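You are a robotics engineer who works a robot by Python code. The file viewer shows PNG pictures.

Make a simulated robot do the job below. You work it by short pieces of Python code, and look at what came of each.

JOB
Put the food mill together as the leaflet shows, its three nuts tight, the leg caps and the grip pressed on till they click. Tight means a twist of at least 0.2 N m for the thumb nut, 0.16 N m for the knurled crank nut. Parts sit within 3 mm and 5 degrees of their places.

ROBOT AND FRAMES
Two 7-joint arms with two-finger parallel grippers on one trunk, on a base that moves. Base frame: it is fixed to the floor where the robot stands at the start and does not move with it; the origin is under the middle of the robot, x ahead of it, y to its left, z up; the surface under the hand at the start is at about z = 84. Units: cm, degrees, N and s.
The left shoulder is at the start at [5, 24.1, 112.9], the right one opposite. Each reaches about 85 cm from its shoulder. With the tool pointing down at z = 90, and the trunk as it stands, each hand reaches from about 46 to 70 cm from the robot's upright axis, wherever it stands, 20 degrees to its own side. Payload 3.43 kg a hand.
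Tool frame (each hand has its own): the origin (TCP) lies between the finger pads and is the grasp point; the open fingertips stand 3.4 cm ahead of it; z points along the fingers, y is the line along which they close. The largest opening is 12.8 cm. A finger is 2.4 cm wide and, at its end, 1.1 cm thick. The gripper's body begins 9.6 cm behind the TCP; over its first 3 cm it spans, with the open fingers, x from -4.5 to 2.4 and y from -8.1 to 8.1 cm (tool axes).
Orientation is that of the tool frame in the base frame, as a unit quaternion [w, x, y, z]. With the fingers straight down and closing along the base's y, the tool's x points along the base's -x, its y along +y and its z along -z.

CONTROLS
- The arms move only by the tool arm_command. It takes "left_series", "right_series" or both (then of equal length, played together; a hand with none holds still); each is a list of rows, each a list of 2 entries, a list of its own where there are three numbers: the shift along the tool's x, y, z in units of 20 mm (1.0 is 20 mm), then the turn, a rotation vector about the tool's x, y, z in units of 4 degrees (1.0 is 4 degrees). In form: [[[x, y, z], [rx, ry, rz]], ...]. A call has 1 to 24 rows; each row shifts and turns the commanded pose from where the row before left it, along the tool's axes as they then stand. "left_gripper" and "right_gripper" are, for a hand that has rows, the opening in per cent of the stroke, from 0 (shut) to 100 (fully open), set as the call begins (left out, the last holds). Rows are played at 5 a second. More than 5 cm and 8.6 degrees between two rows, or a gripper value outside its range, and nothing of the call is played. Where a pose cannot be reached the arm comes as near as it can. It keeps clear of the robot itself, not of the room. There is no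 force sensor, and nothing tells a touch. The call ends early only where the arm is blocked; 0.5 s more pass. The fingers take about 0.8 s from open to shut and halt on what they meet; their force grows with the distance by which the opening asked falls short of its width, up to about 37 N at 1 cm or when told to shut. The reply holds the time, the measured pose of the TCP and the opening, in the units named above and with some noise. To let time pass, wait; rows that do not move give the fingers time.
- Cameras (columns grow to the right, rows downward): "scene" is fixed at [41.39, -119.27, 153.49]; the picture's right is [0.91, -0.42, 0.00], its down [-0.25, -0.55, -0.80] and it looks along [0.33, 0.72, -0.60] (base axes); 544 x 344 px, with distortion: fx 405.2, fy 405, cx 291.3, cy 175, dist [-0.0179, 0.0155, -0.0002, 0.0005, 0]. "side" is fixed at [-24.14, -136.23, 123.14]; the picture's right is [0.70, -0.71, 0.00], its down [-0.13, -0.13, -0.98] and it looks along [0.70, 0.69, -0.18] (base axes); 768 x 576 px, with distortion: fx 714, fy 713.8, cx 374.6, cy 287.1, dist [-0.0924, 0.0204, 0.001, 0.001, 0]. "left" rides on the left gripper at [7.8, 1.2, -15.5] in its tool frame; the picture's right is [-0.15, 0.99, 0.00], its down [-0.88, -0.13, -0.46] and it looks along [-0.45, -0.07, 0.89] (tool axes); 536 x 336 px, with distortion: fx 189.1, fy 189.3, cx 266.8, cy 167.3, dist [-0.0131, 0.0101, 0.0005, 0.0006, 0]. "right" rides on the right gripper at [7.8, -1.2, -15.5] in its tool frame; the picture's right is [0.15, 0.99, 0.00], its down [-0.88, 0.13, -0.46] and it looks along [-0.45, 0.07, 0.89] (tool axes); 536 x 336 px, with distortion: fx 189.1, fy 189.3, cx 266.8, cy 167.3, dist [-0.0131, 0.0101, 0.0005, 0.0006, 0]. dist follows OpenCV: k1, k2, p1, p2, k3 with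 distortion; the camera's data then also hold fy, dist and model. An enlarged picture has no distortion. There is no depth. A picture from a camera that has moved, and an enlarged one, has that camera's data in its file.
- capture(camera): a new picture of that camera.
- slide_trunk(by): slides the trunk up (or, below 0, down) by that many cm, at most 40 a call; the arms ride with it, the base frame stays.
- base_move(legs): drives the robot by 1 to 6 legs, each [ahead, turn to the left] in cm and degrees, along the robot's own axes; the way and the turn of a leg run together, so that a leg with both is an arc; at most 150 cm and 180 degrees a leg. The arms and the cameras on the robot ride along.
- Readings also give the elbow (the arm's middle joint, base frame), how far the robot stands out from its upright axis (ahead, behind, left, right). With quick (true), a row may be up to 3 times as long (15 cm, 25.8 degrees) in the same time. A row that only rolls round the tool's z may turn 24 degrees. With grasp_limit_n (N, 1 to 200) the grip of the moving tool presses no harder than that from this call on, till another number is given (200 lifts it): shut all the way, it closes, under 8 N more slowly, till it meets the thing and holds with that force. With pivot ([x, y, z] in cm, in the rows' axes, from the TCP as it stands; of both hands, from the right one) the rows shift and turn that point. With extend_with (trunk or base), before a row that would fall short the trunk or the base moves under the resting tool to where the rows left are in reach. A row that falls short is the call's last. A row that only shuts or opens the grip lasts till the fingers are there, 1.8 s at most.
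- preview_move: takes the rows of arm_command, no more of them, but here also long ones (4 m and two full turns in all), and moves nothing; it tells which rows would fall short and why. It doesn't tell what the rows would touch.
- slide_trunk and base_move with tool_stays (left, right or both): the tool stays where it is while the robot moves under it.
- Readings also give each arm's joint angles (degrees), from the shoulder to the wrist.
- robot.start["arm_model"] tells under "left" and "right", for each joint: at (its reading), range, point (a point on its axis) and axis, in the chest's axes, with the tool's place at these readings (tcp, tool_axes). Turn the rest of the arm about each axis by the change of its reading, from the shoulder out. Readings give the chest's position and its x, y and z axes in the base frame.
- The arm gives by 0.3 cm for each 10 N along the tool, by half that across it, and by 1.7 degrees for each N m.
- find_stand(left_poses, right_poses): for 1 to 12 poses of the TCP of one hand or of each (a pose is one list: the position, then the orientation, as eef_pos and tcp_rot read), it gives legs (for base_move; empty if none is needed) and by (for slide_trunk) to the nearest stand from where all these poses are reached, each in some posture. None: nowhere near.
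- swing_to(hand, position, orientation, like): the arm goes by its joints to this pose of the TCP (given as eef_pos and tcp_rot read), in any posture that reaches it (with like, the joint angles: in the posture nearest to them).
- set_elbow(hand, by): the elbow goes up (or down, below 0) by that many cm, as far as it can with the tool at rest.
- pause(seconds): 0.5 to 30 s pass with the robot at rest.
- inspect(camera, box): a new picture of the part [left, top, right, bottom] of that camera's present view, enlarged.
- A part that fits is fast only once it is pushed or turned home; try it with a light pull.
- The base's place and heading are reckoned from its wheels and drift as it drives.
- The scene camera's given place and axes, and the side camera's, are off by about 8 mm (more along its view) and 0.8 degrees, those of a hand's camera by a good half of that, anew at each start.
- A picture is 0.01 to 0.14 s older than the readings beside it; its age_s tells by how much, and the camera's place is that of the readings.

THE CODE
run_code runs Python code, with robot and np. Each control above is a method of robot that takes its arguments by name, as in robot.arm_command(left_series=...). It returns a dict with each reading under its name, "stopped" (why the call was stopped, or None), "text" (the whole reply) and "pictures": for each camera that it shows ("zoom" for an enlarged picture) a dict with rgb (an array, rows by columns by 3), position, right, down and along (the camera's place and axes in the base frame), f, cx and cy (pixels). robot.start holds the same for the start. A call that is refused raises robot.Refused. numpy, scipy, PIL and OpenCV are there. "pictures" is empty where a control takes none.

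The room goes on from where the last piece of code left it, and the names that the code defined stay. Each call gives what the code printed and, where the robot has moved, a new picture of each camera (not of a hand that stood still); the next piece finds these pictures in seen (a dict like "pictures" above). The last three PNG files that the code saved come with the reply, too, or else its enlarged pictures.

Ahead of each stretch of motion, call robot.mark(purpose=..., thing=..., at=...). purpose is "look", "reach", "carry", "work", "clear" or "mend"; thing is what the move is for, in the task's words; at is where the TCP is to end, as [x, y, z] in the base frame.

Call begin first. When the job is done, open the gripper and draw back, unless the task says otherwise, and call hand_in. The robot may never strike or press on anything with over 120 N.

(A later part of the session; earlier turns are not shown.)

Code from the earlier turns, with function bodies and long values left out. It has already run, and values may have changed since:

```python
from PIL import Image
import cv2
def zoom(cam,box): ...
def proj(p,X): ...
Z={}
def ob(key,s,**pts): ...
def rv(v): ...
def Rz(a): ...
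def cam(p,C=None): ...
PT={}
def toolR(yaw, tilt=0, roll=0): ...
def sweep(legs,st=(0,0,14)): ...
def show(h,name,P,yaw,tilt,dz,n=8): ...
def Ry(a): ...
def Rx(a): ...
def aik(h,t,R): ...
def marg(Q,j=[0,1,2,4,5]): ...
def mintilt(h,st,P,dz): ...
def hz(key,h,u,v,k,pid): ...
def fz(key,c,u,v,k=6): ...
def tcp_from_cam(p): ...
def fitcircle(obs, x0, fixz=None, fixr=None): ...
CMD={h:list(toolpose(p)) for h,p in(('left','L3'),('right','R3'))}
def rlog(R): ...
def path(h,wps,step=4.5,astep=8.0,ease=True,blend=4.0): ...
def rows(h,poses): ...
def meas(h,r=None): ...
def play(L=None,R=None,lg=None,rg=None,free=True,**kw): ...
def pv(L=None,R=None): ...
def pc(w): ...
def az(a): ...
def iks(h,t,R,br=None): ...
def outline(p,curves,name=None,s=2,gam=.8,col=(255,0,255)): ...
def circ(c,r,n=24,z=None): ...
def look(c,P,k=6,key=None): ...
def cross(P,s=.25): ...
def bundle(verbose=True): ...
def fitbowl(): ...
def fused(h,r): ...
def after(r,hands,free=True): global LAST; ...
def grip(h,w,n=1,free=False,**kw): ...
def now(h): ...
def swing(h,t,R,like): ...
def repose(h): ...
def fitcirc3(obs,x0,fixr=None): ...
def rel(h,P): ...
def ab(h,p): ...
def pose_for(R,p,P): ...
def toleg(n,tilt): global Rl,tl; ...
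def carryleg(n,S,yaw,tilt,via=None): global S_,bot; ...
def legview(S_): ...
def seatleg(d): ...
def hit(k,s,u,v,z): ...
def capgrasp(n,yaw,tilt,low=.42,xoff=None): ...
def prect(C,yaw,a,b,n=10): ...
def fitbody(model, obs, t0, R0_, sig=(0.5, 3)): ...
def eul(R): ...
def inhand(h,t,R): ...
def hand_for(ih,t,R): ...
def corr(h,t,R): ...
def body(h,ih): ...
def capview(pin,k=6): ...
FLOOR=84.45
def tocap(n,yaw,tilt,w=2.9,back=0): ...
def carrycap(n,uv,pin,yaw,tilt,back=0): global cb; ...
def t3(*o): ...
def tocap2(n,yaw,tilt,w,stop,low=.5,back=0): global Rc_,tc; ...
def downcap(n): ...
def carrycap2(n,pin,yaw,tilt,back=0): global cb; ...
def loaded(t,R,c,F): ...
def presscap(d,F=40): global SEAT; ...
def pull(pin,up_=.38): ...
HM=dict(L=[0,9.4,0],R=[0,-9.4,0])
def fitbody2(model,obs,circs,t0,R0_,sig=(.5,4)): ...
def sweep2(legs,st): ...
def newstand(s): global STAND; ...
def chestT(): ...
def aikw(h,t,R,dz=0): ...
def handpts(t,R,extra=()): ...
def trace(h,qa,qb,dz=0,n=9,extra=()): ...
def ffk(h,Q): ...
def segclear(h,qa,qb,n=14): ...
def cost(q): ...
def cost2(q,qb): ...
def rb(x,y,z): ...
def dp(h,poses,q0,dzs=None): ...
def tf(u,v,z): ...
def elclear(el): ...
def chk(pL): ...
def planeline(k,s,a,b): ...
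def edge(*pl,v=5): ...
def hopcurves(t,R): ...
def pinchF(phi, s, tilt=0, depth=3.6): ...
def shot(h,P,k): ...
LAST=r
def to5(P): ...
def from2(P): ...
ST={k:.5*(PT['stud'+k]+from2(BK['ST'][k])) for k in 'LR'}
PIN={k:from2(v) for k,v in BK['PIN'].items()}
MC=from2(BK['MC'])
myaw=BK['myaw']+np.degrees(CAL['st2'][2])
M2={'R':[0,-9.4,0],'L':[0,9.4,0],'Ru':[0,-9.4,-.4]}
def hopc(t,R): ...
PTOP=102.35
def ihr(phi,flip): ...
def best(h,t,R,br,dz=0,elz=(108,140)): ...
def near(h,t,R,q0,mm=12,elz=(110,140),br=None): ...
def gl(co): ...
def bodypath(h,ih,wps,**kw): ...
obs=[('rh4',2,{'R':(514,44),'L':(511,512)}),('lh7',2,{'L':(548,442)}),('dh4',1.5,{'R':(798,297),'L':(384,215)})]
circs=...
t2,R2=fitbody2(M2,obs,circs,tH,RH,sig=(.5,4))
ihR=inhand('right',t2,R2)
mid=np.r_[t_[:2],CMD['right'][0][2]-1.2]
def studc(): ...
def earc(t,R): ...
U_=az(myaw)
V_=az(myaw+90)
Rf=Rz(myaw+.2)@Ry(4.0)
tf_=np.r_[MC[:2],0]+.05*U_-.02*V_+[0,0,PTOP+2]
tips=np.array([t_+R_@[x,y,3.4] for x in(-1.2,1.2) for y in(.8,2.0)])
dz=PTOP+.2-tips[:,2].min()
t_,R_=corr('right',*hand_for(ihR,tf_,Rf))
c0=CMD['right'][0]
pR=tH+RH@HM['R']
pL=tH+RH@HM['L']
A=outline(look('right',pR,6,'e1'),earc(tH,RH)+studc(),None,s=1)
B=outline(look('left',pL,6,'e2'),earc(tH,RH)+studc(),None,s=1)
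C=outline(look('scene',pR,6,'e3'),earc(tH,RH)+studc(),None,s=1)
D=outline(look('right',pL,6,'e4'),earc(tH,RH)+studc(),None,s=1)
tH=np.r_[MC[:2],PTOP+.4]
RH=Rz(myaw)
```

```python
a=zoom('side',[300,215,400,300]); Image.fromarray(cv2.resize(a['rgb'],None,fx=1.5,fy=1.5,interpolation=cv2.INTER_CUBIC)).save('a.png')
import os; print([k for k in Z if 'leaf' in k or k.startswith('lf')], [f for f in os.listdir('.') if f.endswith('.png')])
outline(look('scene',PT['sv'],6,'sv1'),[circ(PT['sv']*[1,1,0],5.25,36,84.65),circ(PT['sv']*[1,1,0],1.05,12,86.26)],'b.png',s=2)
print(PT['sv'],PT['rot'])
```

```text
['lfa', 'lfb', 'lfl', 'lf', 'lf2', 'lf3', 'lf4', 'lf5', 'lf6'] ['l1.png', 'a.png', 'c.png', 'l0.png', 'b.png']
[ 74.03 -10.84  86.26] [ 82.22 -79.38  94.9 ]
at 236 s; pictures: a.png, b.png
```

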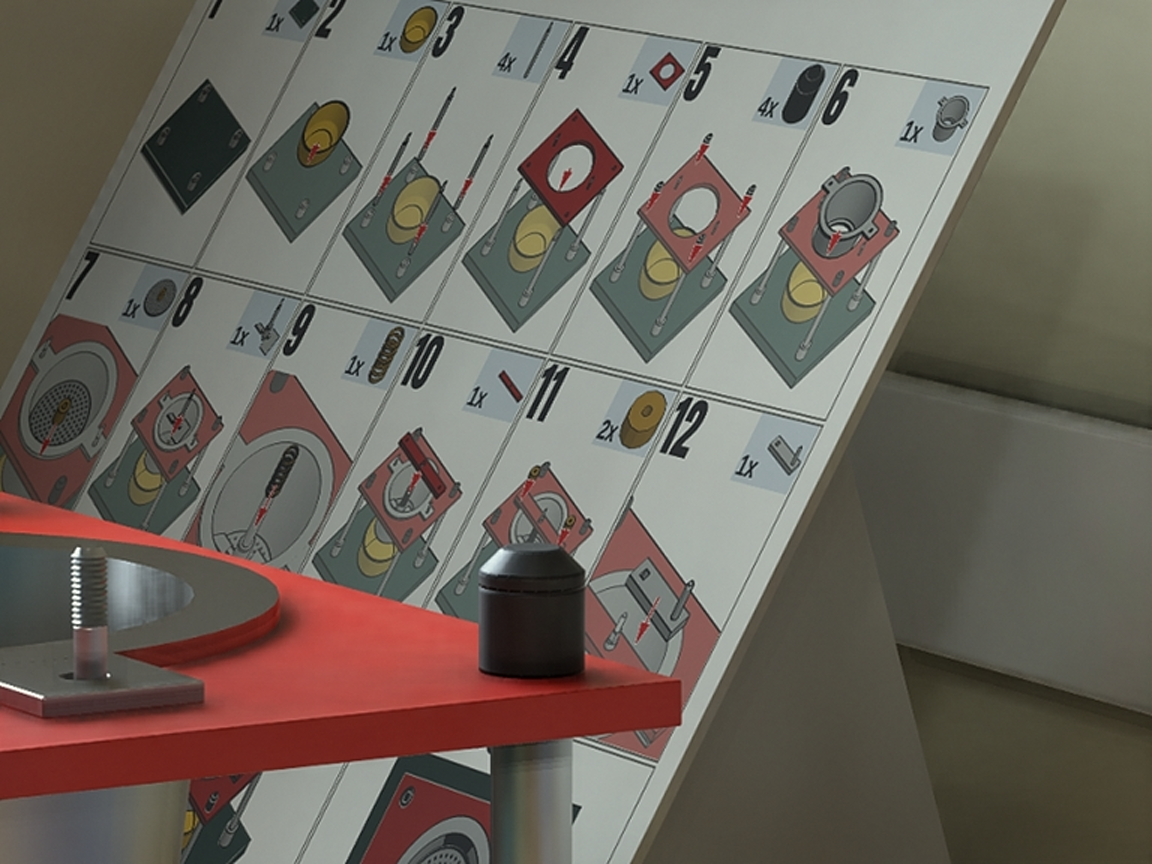

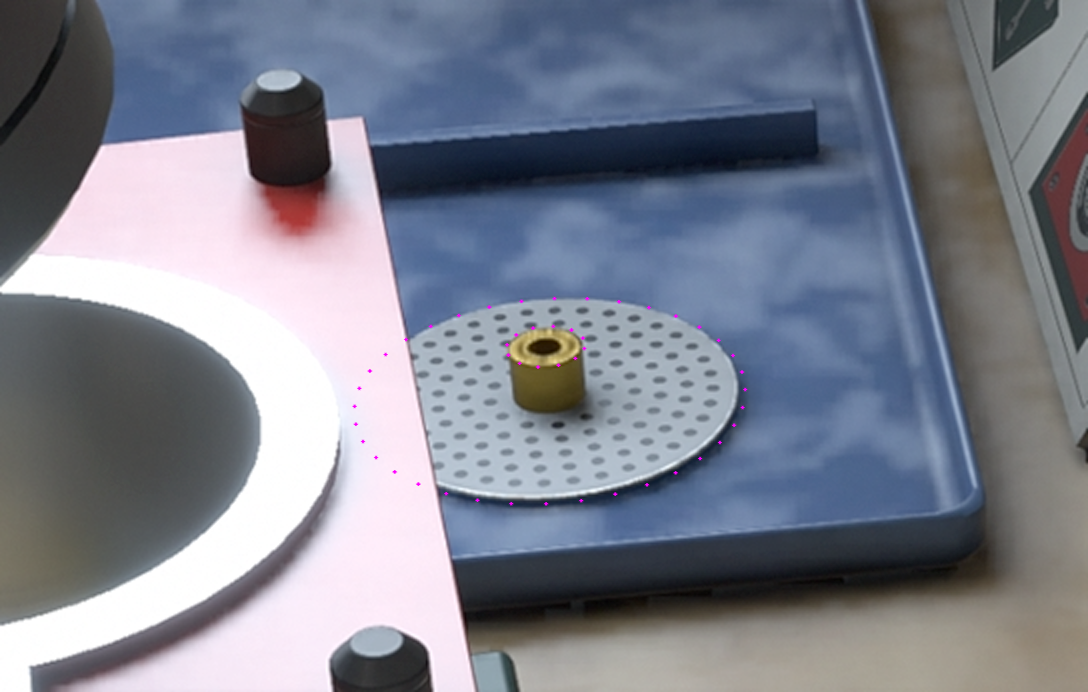

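```python
def chkpath(h,P,n=1):
    q=np.array(LAST[h+'_joint angles'])
    for t,R in P[::n]+[P[-1]]:
        x=near(h,t,R,q,mm=4,elz=(105,145))
        if x is not None: q=x[1]
        print(t.round(1),'low',handpts(t,R)[:,2].min().round(1),None if x is None else (x[1].round().astype(int).tolist(),x[2].round()))
Rs=toolR(-8,8); ts=np.r_[PT['sv'][:2],85.0]-Rs[:,2]*3.4+Rs[:,0]*0; ts[:2]=(np.r_[PT['sv'][:2],85.6]-Rs[:,2]*2.8)[:2]
print(ts,min((ts+Rs@[x,0,3.4])[2] for x in(-1.2,1.2)))
tl_,Rl_=CMD['left']
hs=ts-Rs[:,2]*4.5
PL=path('left',[(hs-Rs[:,2]*8+[-1,0,0],Rl_@rv(.88*rlog(Rl_.T@Rs))),(hs,Rs,3)])
chkpath('left',PL,2)
Rr=toolR(-12,22); tr=np.r_[PT['rot'][:2],91.2]-Rr[:,2]*2.3; hr=tr-Rr[:,2]*6.5
t_,R_=CMD['right']
PR=path('right',[(t_+[0,0,6],R_,2.5),(t_+[10,-16,8],R_@rv(.35*rlog(R_.T@Rr))),(hr-Rr[:,2]*5,Rr),(hr,Rr,3)])
chkpath('right',PR,2); print(len(PL),len(PR))
pv(L=PL,R=PR)
```

```text
[ 73.64 -10.78  88.37] 84.83299227884793
[ 56.1 -16.9 118.3] low 110.1 ([79, 58, -66, 91, -28, 72, -158], array([ 30.,  17., 117.]))
[ 59.6 -15.4 114.2] low 106.0 ([84, 52, -69, 84, -42, 79, -156], array([ 33.,  15., 118.]))
[ 63.  -14.  110.1] low 102.4 ([85, 46, -69, 78, -58, 85, -156], array([ 36.,  13., 119.]))
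[ 66.4 -12.5 106.1] low 99.4 ([85, 38, -68, 72, -75, 90, -156], array([ 39.,  10., 118.]))
[ 69.8 -11.1 101.9] low 96.6 ([86, 32, -72, 67, -89, 90, -158], array([ 41.,   7., 118.]))
[ 72.  -10.6  96.8] low 92.6 ([83, 27, -77, 63, -99, 87, -158], array([ 42.,   5., 117.]))
[ 73.  -10.7  92.8] low 89.3 ([82, 23, -81, 59, -102, 83, -158], array([ 43.,   3., 116.]))
[ 73.  -10.7  92.8] low 89.3 ([82, 23, -81, 59, -102, 83, -158], array([ 43.,   3., 116.]))
[ 47.5 -34.9 107.4] low 103.4 ([104, 21, -82, 113, 102, -98, 20], array([ 49., -64., 127.]))
[ 49.3 -37.8 112.4] low 108.3 ([107, 25, -78, 111, 106, -103, 20], array([ 47., -67., 129.]))
[ 53.9 -45.1 113.3] low 109.0 ([108, 39, -79, 112, 103, -103, 21], array([ 44., -74., 128.]))
[ 58.6 -52.4 113.4] low 108.9 ([107, 50, -80, 109, 98, -102, 21], array([ 41., -78., 127.]))
[ 63.5 -59.3 111. ] low 106.6 ([101, 57, -79, 103, 90, -99, 21], array([ 39., -81., 124.]))
[ 68.4 -66.1 108.5] low 104.3 ([95, 61, -77, 94, 83, -94, 22], array([ 38., -82., 122.]))
[ 73.3 -72.9 106. ] low 102.1 ([91, 61, -76, 81, 77, -87, 24], array([ 38., -82., 121.]))
[ 77.4 -78.2 103.2] low 99.6 ([87, 57, -75, 66, 74, -81, 24], array([ 40., -81., 120.]))
[ 79.  -78.7  99.4] low 95.8 ([83, 54, -75, 60, 74, -76, 22], array([ 41., -80., 118.]))
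[ 79.  -78.7  99.4] low 95.8 ([83, 54, -75, 60, 74, -76, 22], array([ 41., -80., 118.]))
13 17
17 rows: every row is in reach
at 236 s; pictures: scene, side
```

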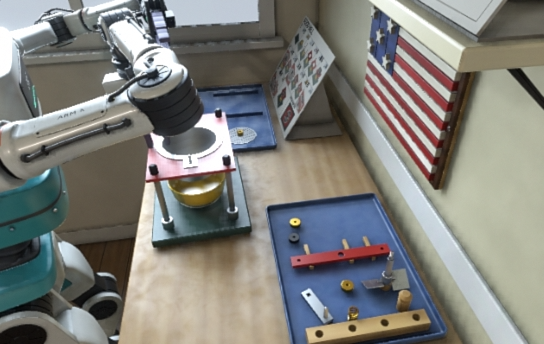

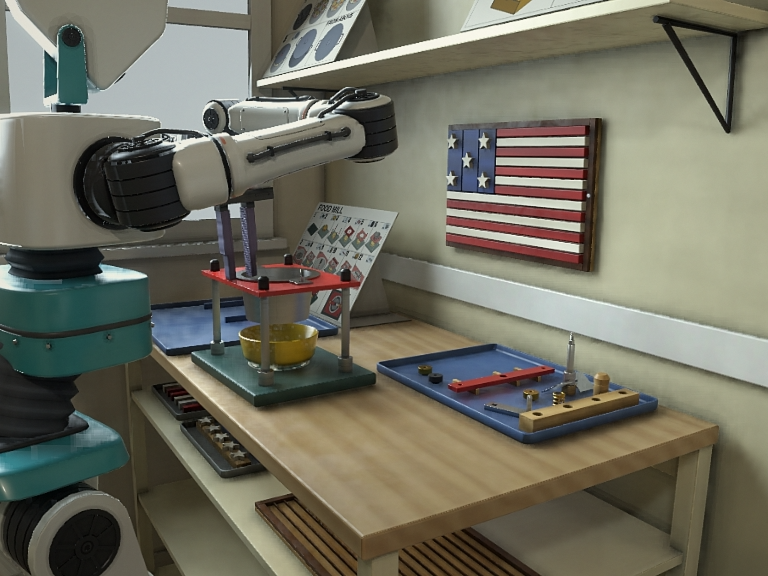

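```python
robot.mark(purpose='reach',thing='sieve disc',at=[float(x) for x in hs])
r=play(L=PL,R=PR,lg=pc(4.0))
outline(look('left',PT['sv'],2.2,'sv2'),[circ(PT['sv']*[1,1,0],5.1,36,84.65),circ(PT['sv']*[1,1,0],1.05,12,86.26)],'a.png',s=2)
outline(look('right',PT['rot']-[0,0,5],2.0,'ro1'),[np.array([np.r_[PT['rot'][:2],z] for z in(86.1,88.25,93,93.7,95.05)])],'b.png',s=2)
```

```text
left t=240 at [ 73.05 -10.57  92.98] err [0.03 0.12 0.16] [-0.24  0.01  0.02] w 4.01 q [88, 24, -95, 60, -91, 77, -157] el [ 43   3 119] chest 120.03 
right t=240 at [ 79.2  -78.75  99.36] err [ 0.2  -0.05 -0.  ] [-0.1   0.06  0.05] w 2.72 q [91, 55, -90, 60, 81, -71, 23] el [ 41 -80 120] chest 120.03
at 240 s; pictures: scene, right, left, side, a.png, b.png
```

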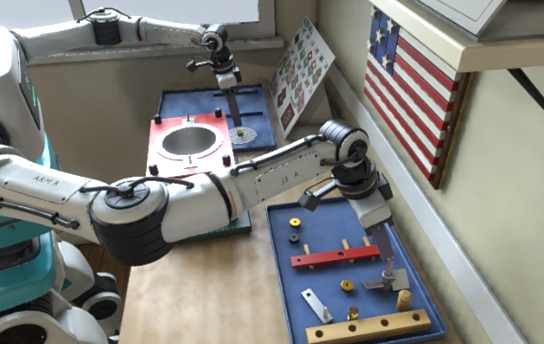

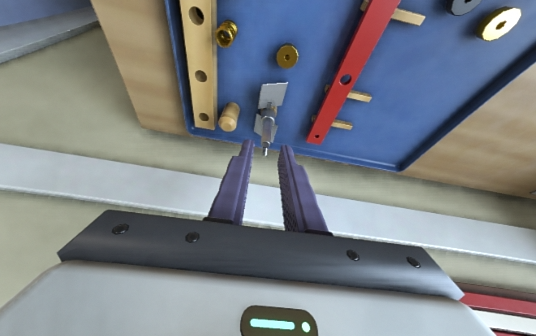

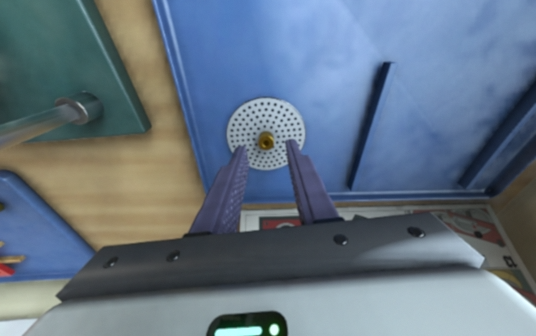

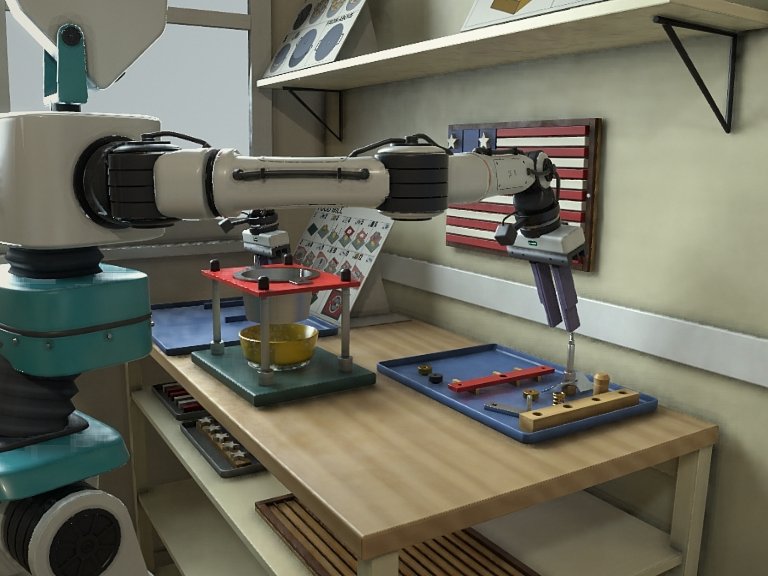

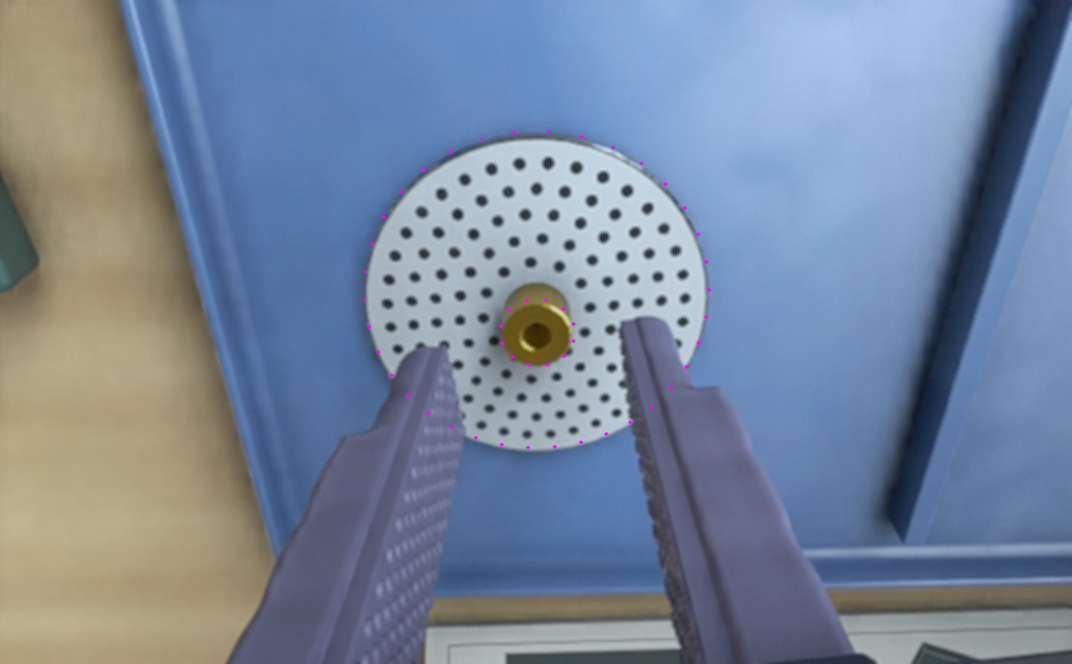

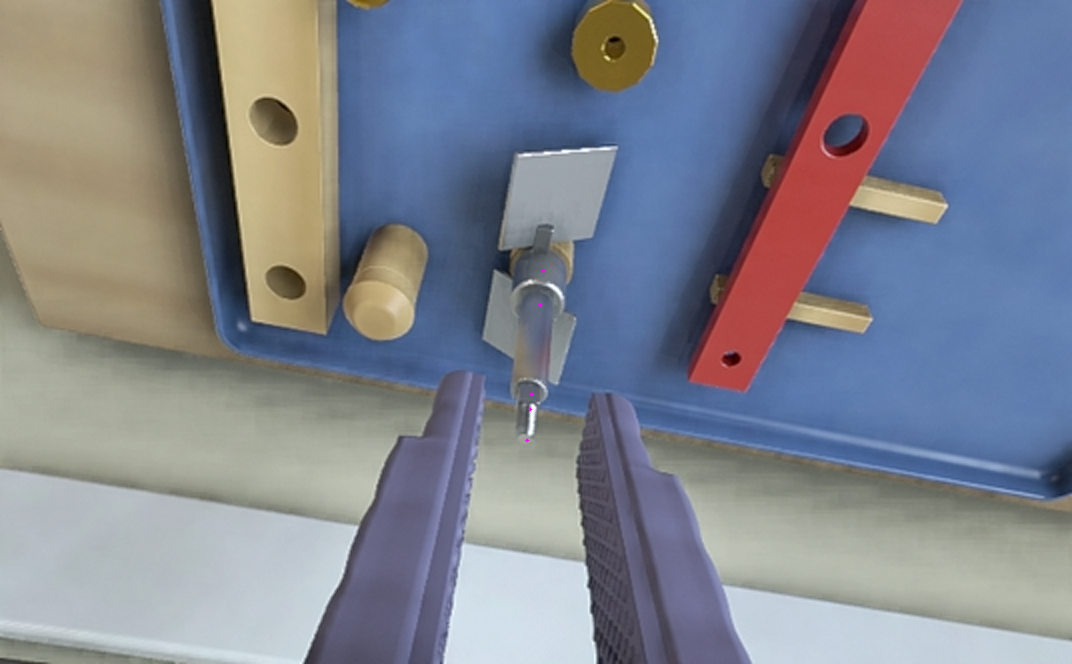

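```python
ob('sv2',2,sv=(537,335))
ob('ro1',2,nutB=(614,46),barC=(845,135),barF=(731,358),grip=(378,313))
robot.mark(purpose='reach',thing='sieve disc',at=[float(x) for x in ts])
hub=np.r_[hit('sv2',2,537,335,86.26)[:2],86.26]; print(hub)
ts[:2]=(np.r_[hub[:2],85.6]-Rs[:,2]*2.8)[:2]
t_,R_=corr('left',ts,Rs)
r=play(L=path('left',[(t_,R_)],step=1.6))
print('tip low',min((now('left')[0]+now('left')[1]@[x,0,3.4])[2] for x in(-1.2,1.2)))
if not r['stopped']: r=grip('left',0,grasp_limit_n=200)
outline(look('left',PT['sv'],2.0,'sv3'),[circ(hub*[1,1,0],5.05,36,84.65),circ(hub*[1,1,0],1.05,12,86.26)],'a.png',s=2)
outline(look('right',[74,-83.5,86],4.0,'sp1'),[],'b.png',s=2)
outline(look('side',[74,-83.5,86],6.0,'sp2'),[],'c.png',s=1.5)
```

```text
[ 74.09 -10.86  86.26]
left t=242 at [ 73.67 -10.95  88.28] err [-0.01 -0.07  0.01] [ 0.1  -0.2  -0.01] w 4.01 q [84, 21, -96, 54, -93, 73, -159] el [ 44   2 117] chest 120.03 
tip low 84.74670966635544
left t=242 at [ 73.67 -10.95  88.27] err [-0.01 -0.05 -0.  ] [ 0.04 -0.12 -0.01] w 1.86 q [84, 21, -96, 54, -93, 73, -159] el [ 44   2 117] chest 120.03
at 242 s; pictures: scene, left, side, a.png, b.png, c.png
```

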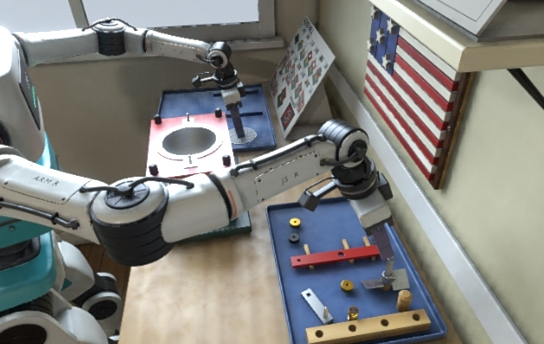

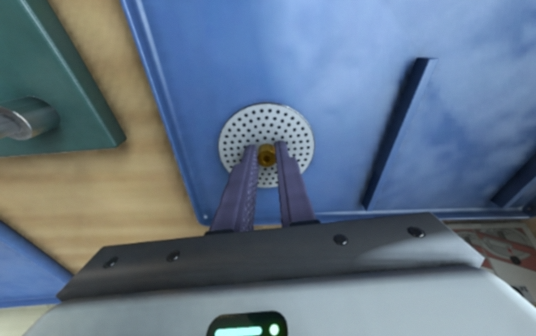

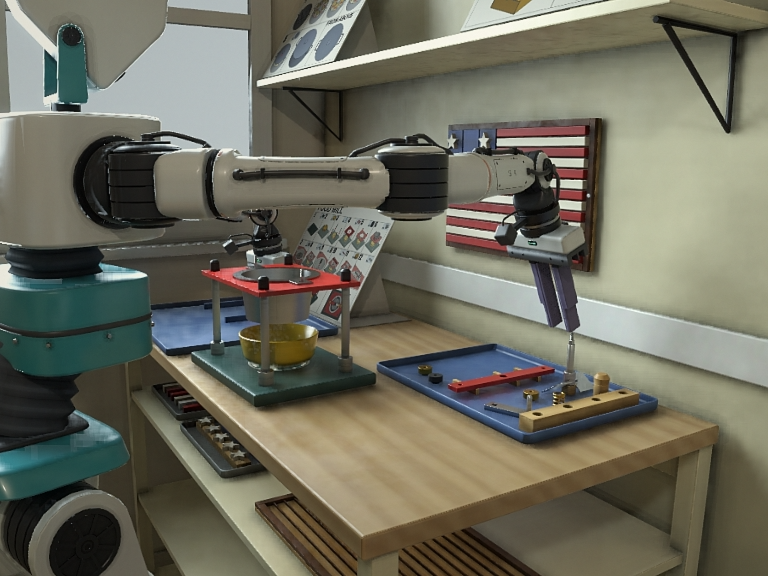

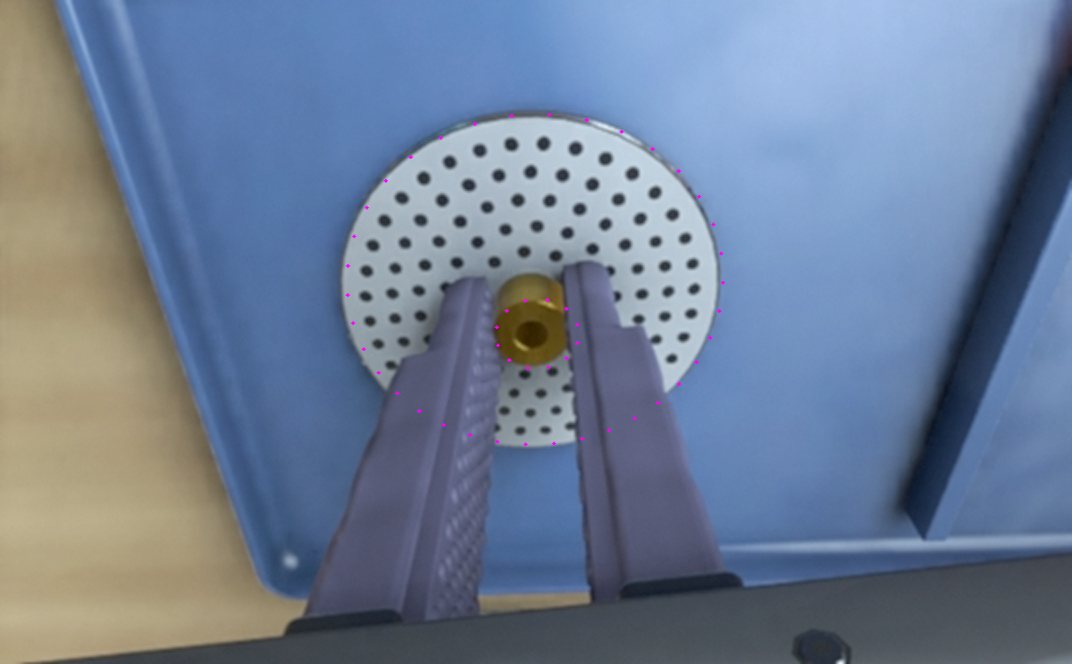

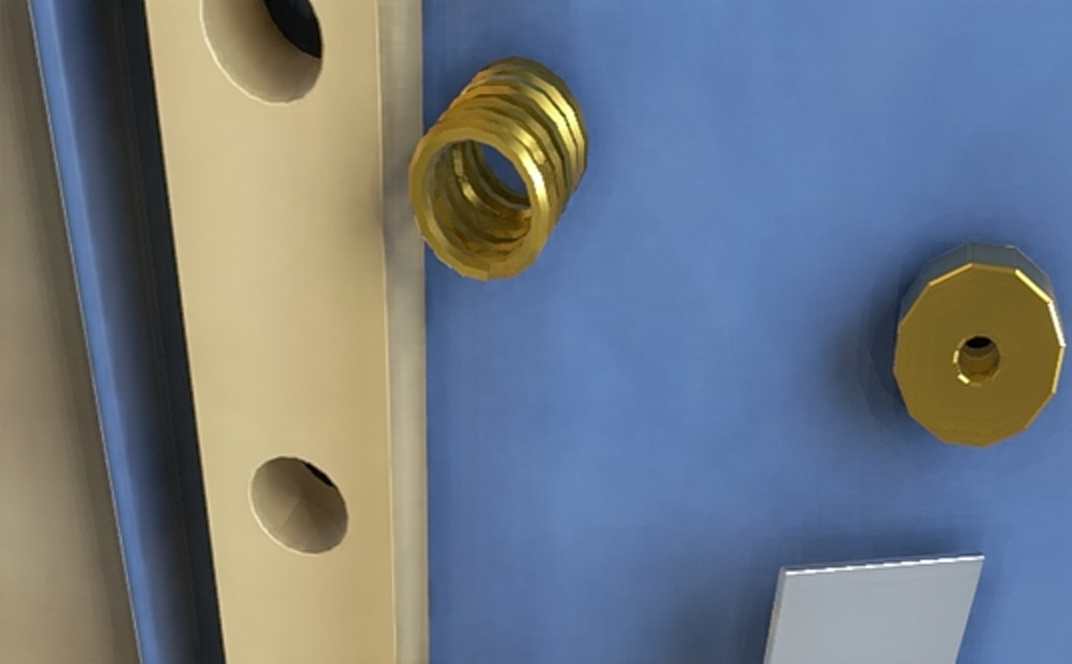

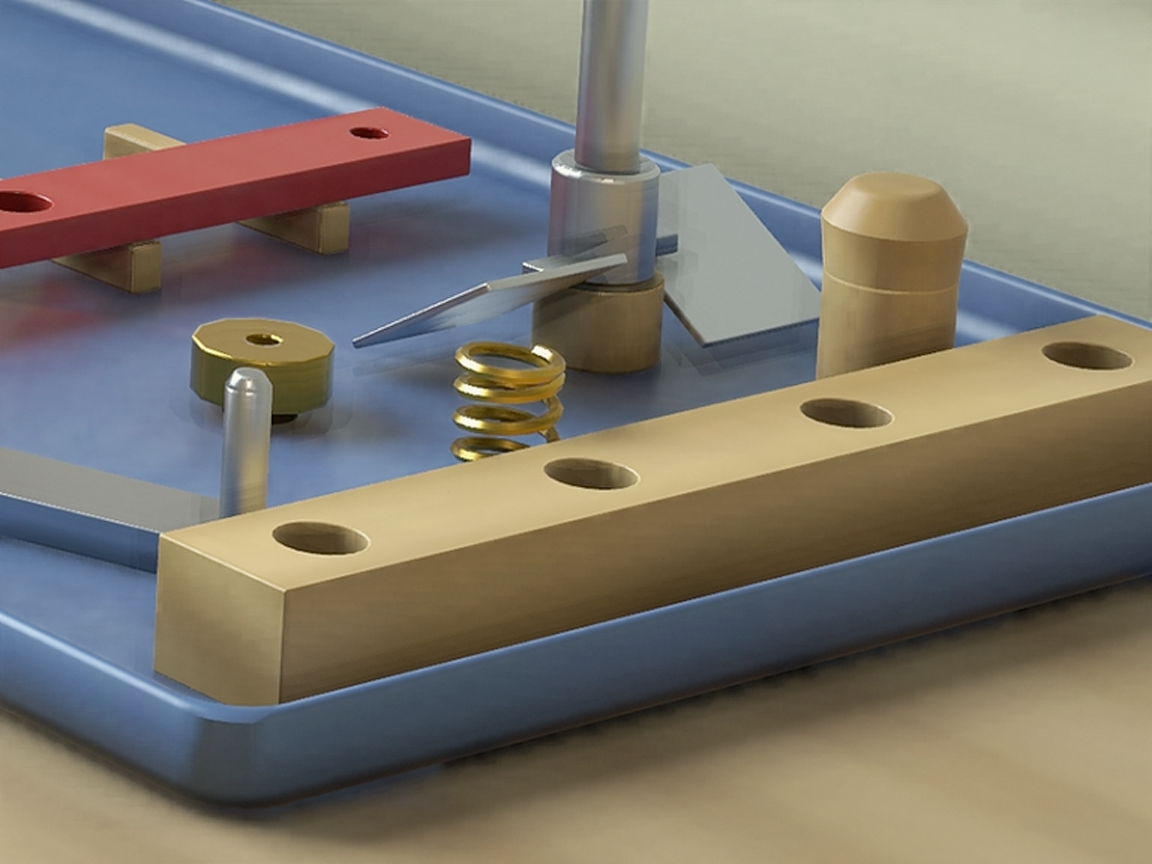

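```python
ob('sp1',2,spr=(479,204),nutB=(978,359)); ob('sp2',1.5,spr=(510,358),nutB=(263,340),barF=(369,133),grip=(895,182),cpin=(246,371)); ob('r9a',2,spr=(201,335))
hub=np.r_[hit('sv3',2,531,333,86.26)[:2],FLOOR]; ihS=inhand('left',hub,np.eye(3)); print(hub,ihS[0])
Rf=Rz(-22)
PL,PB=bodypath('left',ihS,[(hub+[0,0,3],np.eye(3),2.5),(np.r_[hub[:2]+[-3,-2.5],108.3],Rz(-4)),(np.r_[MC[:2],108.3],Rf),(np.r_[MC[:2],97.6],Rf,2.2)],blend=4)
obst=np.array([ST['L'],ST['R']]+[np.r_[PIN[k][:2],104.4] for k in PIN])
for (t,R),(tb,Rb) in zip(PL,PB): print(tb.round(1),np.linalg.norm(circ(tb*[1,1,0],5.1,36,tb[2])[:,None]-obst,axis=2).min().round(1),end=' | ')
print(); chkpath('left',PL,4)
robot.mark(purpose='carry',thing='sieve disc',at=[float(x) for x in PL[-1][0]])
rr=robot.preview_move(left_series=rows('left',PL[:24])); print(len(PL),rr['text'])
```

```text
[ 74.   -10.98  84.45] [ 0.21 -0.    3.83]
[ 74.  -11.   85.8] 23.3 | [ 73.6 -11.3  90. ] 19.8 | [ 73.  -11.8  94.3] 16.3 | [ 72.4 -12.3  98.7] 13.3 | [ 71.8 -12.9 103.1] 11.3 | [ 70.7 -14.  107.1] 10.1 | [ 68.2 -17.3 108.3] 6.9 | [ 65.6 -20.9 108.3] 4.2 | [ 62.9 -24.5 108.3] 4.0 | [ 60.3 -28.1 108.3] 3.6 | [ 57.7 -31.7 108.3] 3.4 | [ 55.9 -34.1 108.2] 3.8 | [ 54.8 -35.6 107.1] 4.1 | [ 54.4 -36.2 105.1] 4.2 | [ 54.3 -36.2 102.9] 4.7 | [ 54.3 -36.2 100.7] 5.9 | [ 54.3 -36.2  98.6] 7.6 | [ 54.3 -36.2  97.6] 8.4 | 
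[ 73.7 -10.9  89.6] low 86.1 ([86, 21, -98, 55, -91, 73, -158], array([ 44.,   2., 118.]))
[ 71.4 -12.8 106.9] low 103.3 ([104, 23, -95, 63, -82, 89, -157], array([ 42.,   3., 127.]))
[ 62.6 -24.4 112.1] low 108.6 ([113, 19, -95, 81, -74, 89, -144], array([ 42.,   1., 132.]))
[ 54.5 -35.4 110.9] low 107.3 ([112, 8, -90, 90, -74, 88, -132], array([ 43.,  -5., 132.]))
[ 54.  -36.1 102.4] low 98.8 ([100, 8, -90, 95, -87, 86, -127], array([ 45.,  -5., 125.]))
[ 54.  -36.1 101.4] low 97.9 ([99, 8, -91, 95, -88, 85, -127], array([ 45.,  -5., 125.]))
18 every row is in reach
at 242 s; pictures: scene, side
```

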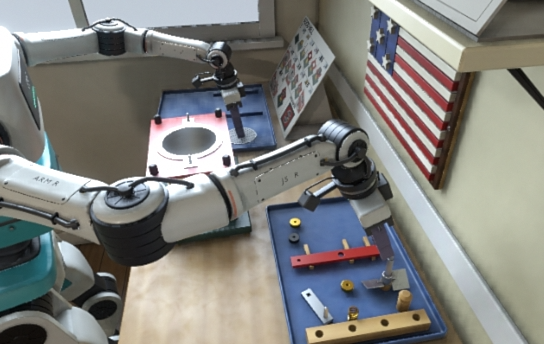

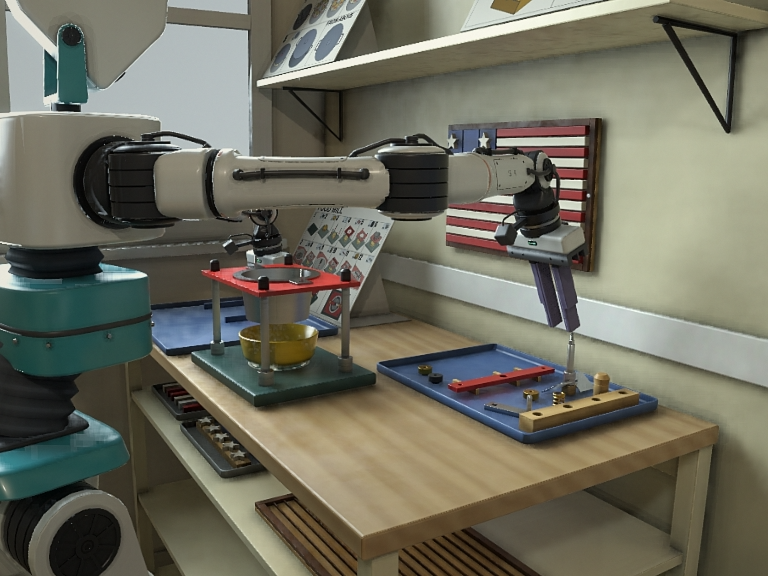

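```python
robot.mark(purpose='carry',thing='sieve disc',at=[float(x) for x in PL[-1][0]])
r=play(L=PL)
tb,Rb=body('left',ihS); print(tb,eul(Rb))
def svc(t,R): return [t+circ([0,0,0],5.07,36,.2)@R.T,t+circ([0,0,0],.97,12,1.81)@R.T]
outline(look('left',tb,1.5,'sv4'),svc(tb,Rb)+hopc(tH,RH)[:2]+studc(),'a.png',s=2)
```

```text
left t=246 at [ 53.95 -36.01 101.32] err [-0.08  0.08 -0.11] [0.14 0.13 0.13] w 1.77 q [99, 8, -91, 96, -88, 84, -127] el [ 45  -5 125] chest 119.94 
[ 54.24 -36.16  97.49] [-21.87   0.17   0.08]
at 246 s; pictures: scene, left, side, a.png
```

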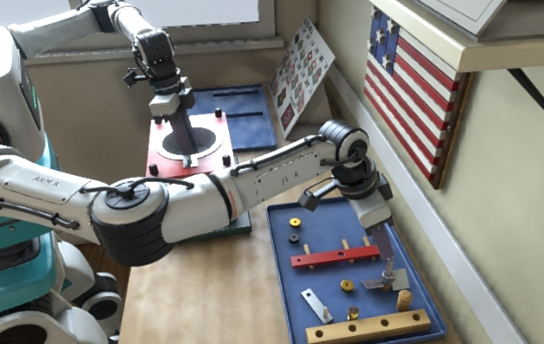

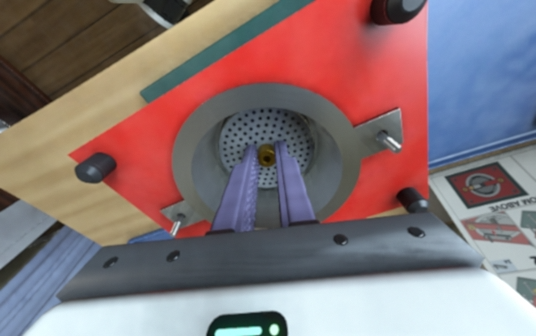

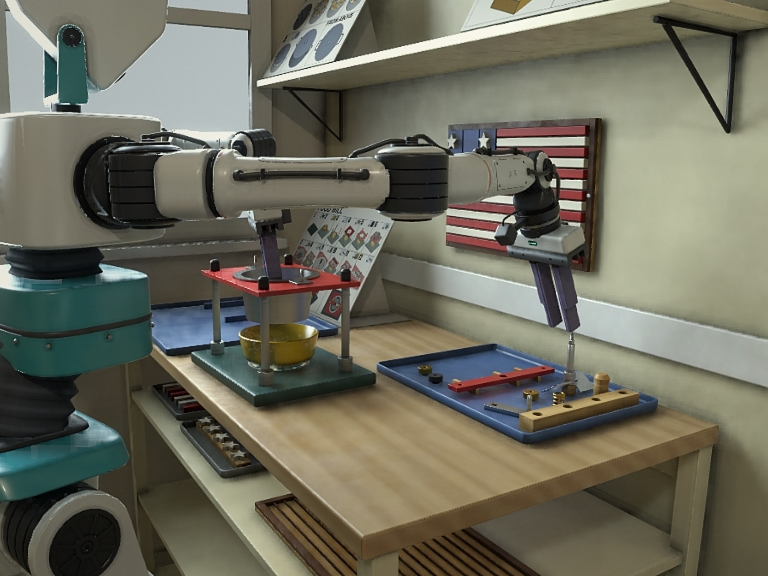

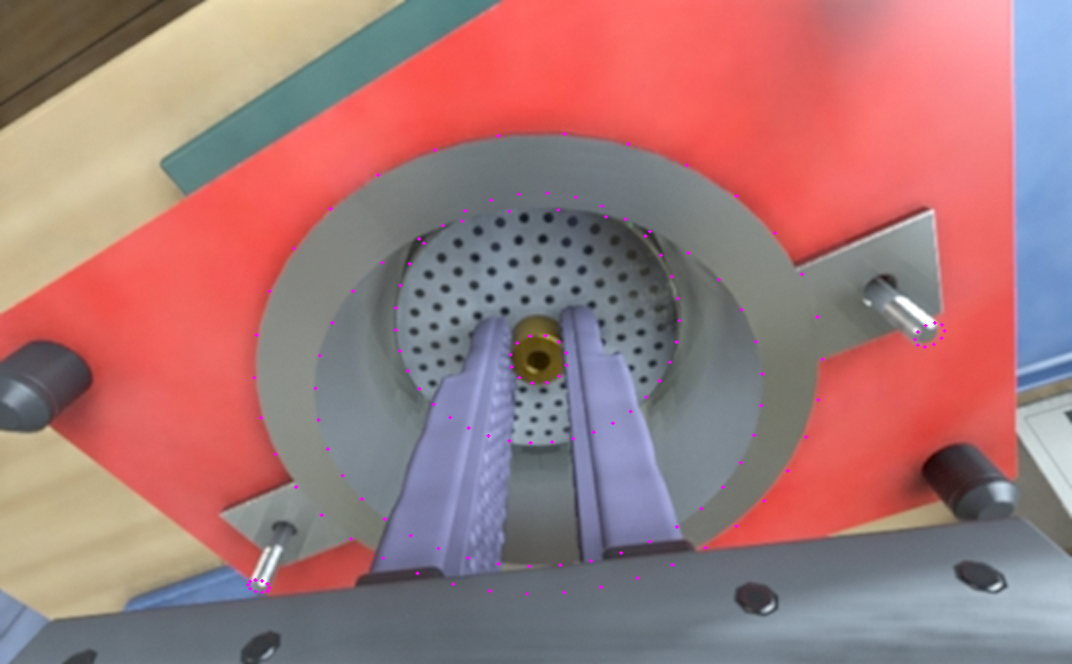

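```python
t_,R_=corr('left',*hand_for(ihS,np.r_[MC[:2],95.22],Rz(-22)))
robot.mark(purpose='carry',thing='sieve disc',at=[float(x) for x in t_])
r=play(L=path('left',[(t_,R_)],step=.7),free=False)
tb,Rb=body('left',ihS); print(tb,eul(Rb))
A=outline(look('left',tb,2.5,'sv5'),svc(tb,Rb),None,s=1)
robot.mark(purpose='clear',thing='sieve disc',at=[float(x) for x in t_])
r=grip('left',3.2)
B=outline(look('left',tb,2.5,'sv6'),svc(tb,Rb),None,s=1)
Image.fromarray(cv2.resize(np.hstack([A,B]),None,fx=1.3,fy=1.3,interpolation=cv2.INTER_CUBIC)).save('a.png')
```

```text
left t=248 at [ 54.17 -36.18  99.13] err [ 0.08 -0.04  0.02] [0.11 0.15 0.17] w 1.77 q [97, 7, -93, 95, -90, 82, -127] el [ 45  -5 124] chest 119.94 
[ 54.46 -36.34  95.31] [-21.91   0.08  -0.  ]
left t=248 at [ 54.16 -36.16  99.11] err [ 0.07 -0.02 -0.  ] [0.09 0.2  0.17] w 3.18 q [97, 8, -93, 95, -90, 82, -127] el [ 45  -5 124] chest 119.94
at 248 s; pictures: scene, left, side, a.png
```

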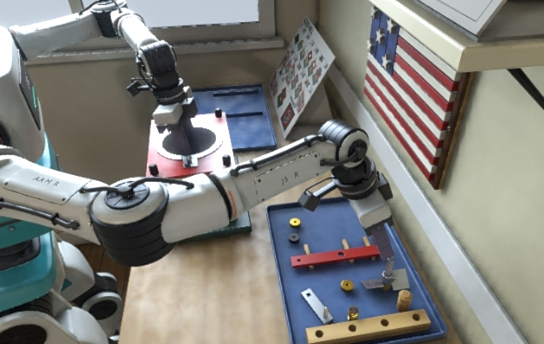

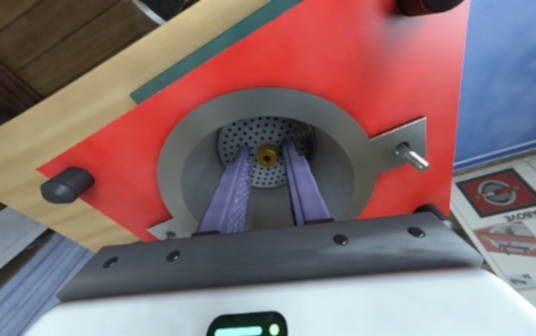

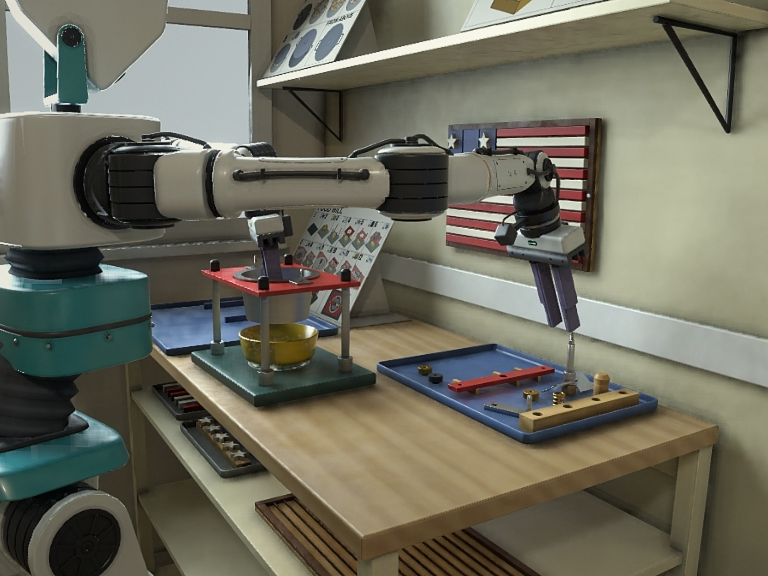

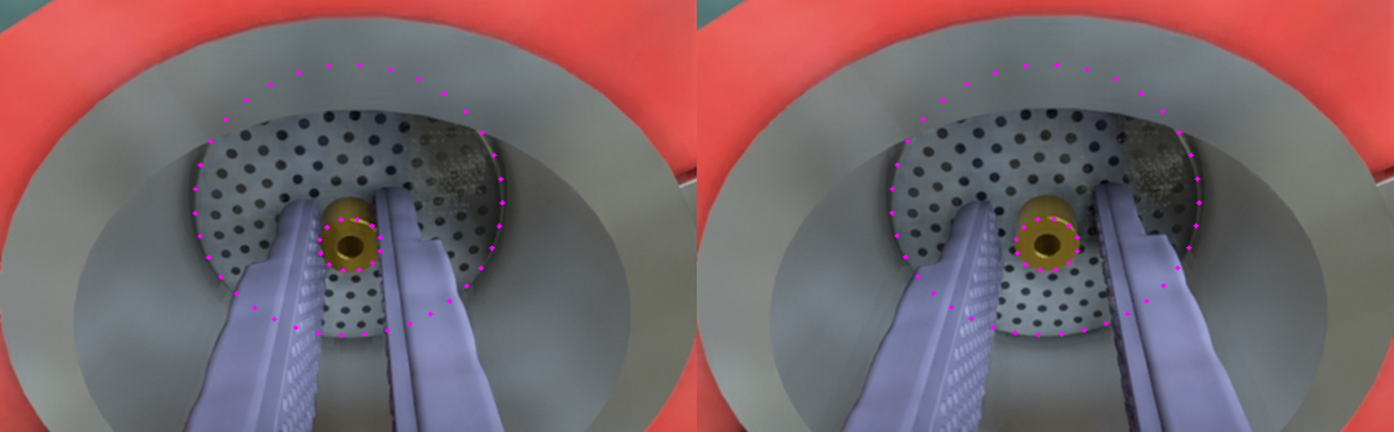

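```python
ob('sv6',1,svh=((1046-697)/1.3,244/1.3))
bundle(False); print({k:PT[k] for k in('rot','spr','nutB','grip','barN','barC','barF','nutA','nutC','csq','cpin')})
print(hit('ro1',2,526,438,95.0),hit('ro1',2,538,298,88.25))
RA=np.r_[PT['rot'][:2],0]
t_,R_=CMD['left']; Rw=toolR(-14,8); tw=np.array([55,-19,112.])
PL=path('left',[(t_+[0,0,12],R_,3),(tw,Rw)],blend=4)
tr=RA+[0,0,91.2]-Rr[:,2]*2.3
tc_,Rc2=corr('right',tr,Rr)
PR=path('right',[(tc_,Rc2)],step=1.5)
robot.mark(purpose='reach',thing='rotor',at=[float(x) for x in tr])
r=play(L=PL,R=PR)
def rotc(t,R): return [t+circ([0,0,0],r_,12,z)@R.T for r_,z in((1,0),(1,2.15),(.6,6.9),(.3,8.9))]
outline(look('right',RA+[0,0,90],3.0,'ro2'),rotc(RA+[0,0,86.1],np.eye(3)),'a.png',s=2)
outline(look('side',RA+[0,0,90],6.0,'ro3'),rotc(RA+[0,0,86.1],np.eye(3)),'b.png',s=1.5)
outline(look('left',np.r_[MC[:2],97.1],5.0,'sv7'),svc(np.r_[MC[:2],95.3],np.eye(3)),'c.png',s=2)
```

```text
{'rot': array([ 82.25, -79.42,  94.88]), 'spr': array([ 71.9 , -83.49,  87.76]), 'nutB': array([ 74.73, -76.8 ,  85.79]), 'grip': array([ 82.2 , -85.31,  89.12]), 'barN': array([ 68.34, -67.1 ,  86.17]), 'barC': array([ 77.45, -69.43,  86.2 ]), 'barF': array([ 86.61, -71.75,  86.17]), 'nutA': array([ 72.81, -55.59,  85.78]), 'nutC': array([ 70.43, -60.01,  85.86]), 'csq': array([ 66.63, -75.23,  85.19]), 'cpin': array([ 67.34, -81.07,  87.99])}
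[ 82.28 -79.39  95.  ] [ 82.01 -79.41  88.25]
left t=250 at [ 54.99 -19.07 112.19] err [-0.01 -0.07  0.19] [-0.01 -0.06 -0.01] w 3.18 q [109, 34, -85, 103, -77, 97, -128] el [ 39   8 129] chest 119.9 
right t=250 at [ 81.44 -79.29  93.47] err [ 0.15 -0.06  0.23] [-0.14  0.03  0.03] w 2.72 q [84, 48, -89, 48, 82, -64, 18] el [ 43 -78 118] chest 119.9
at 250 s; pictures: scene, right, left, side, a.png, b.png, c.png
```

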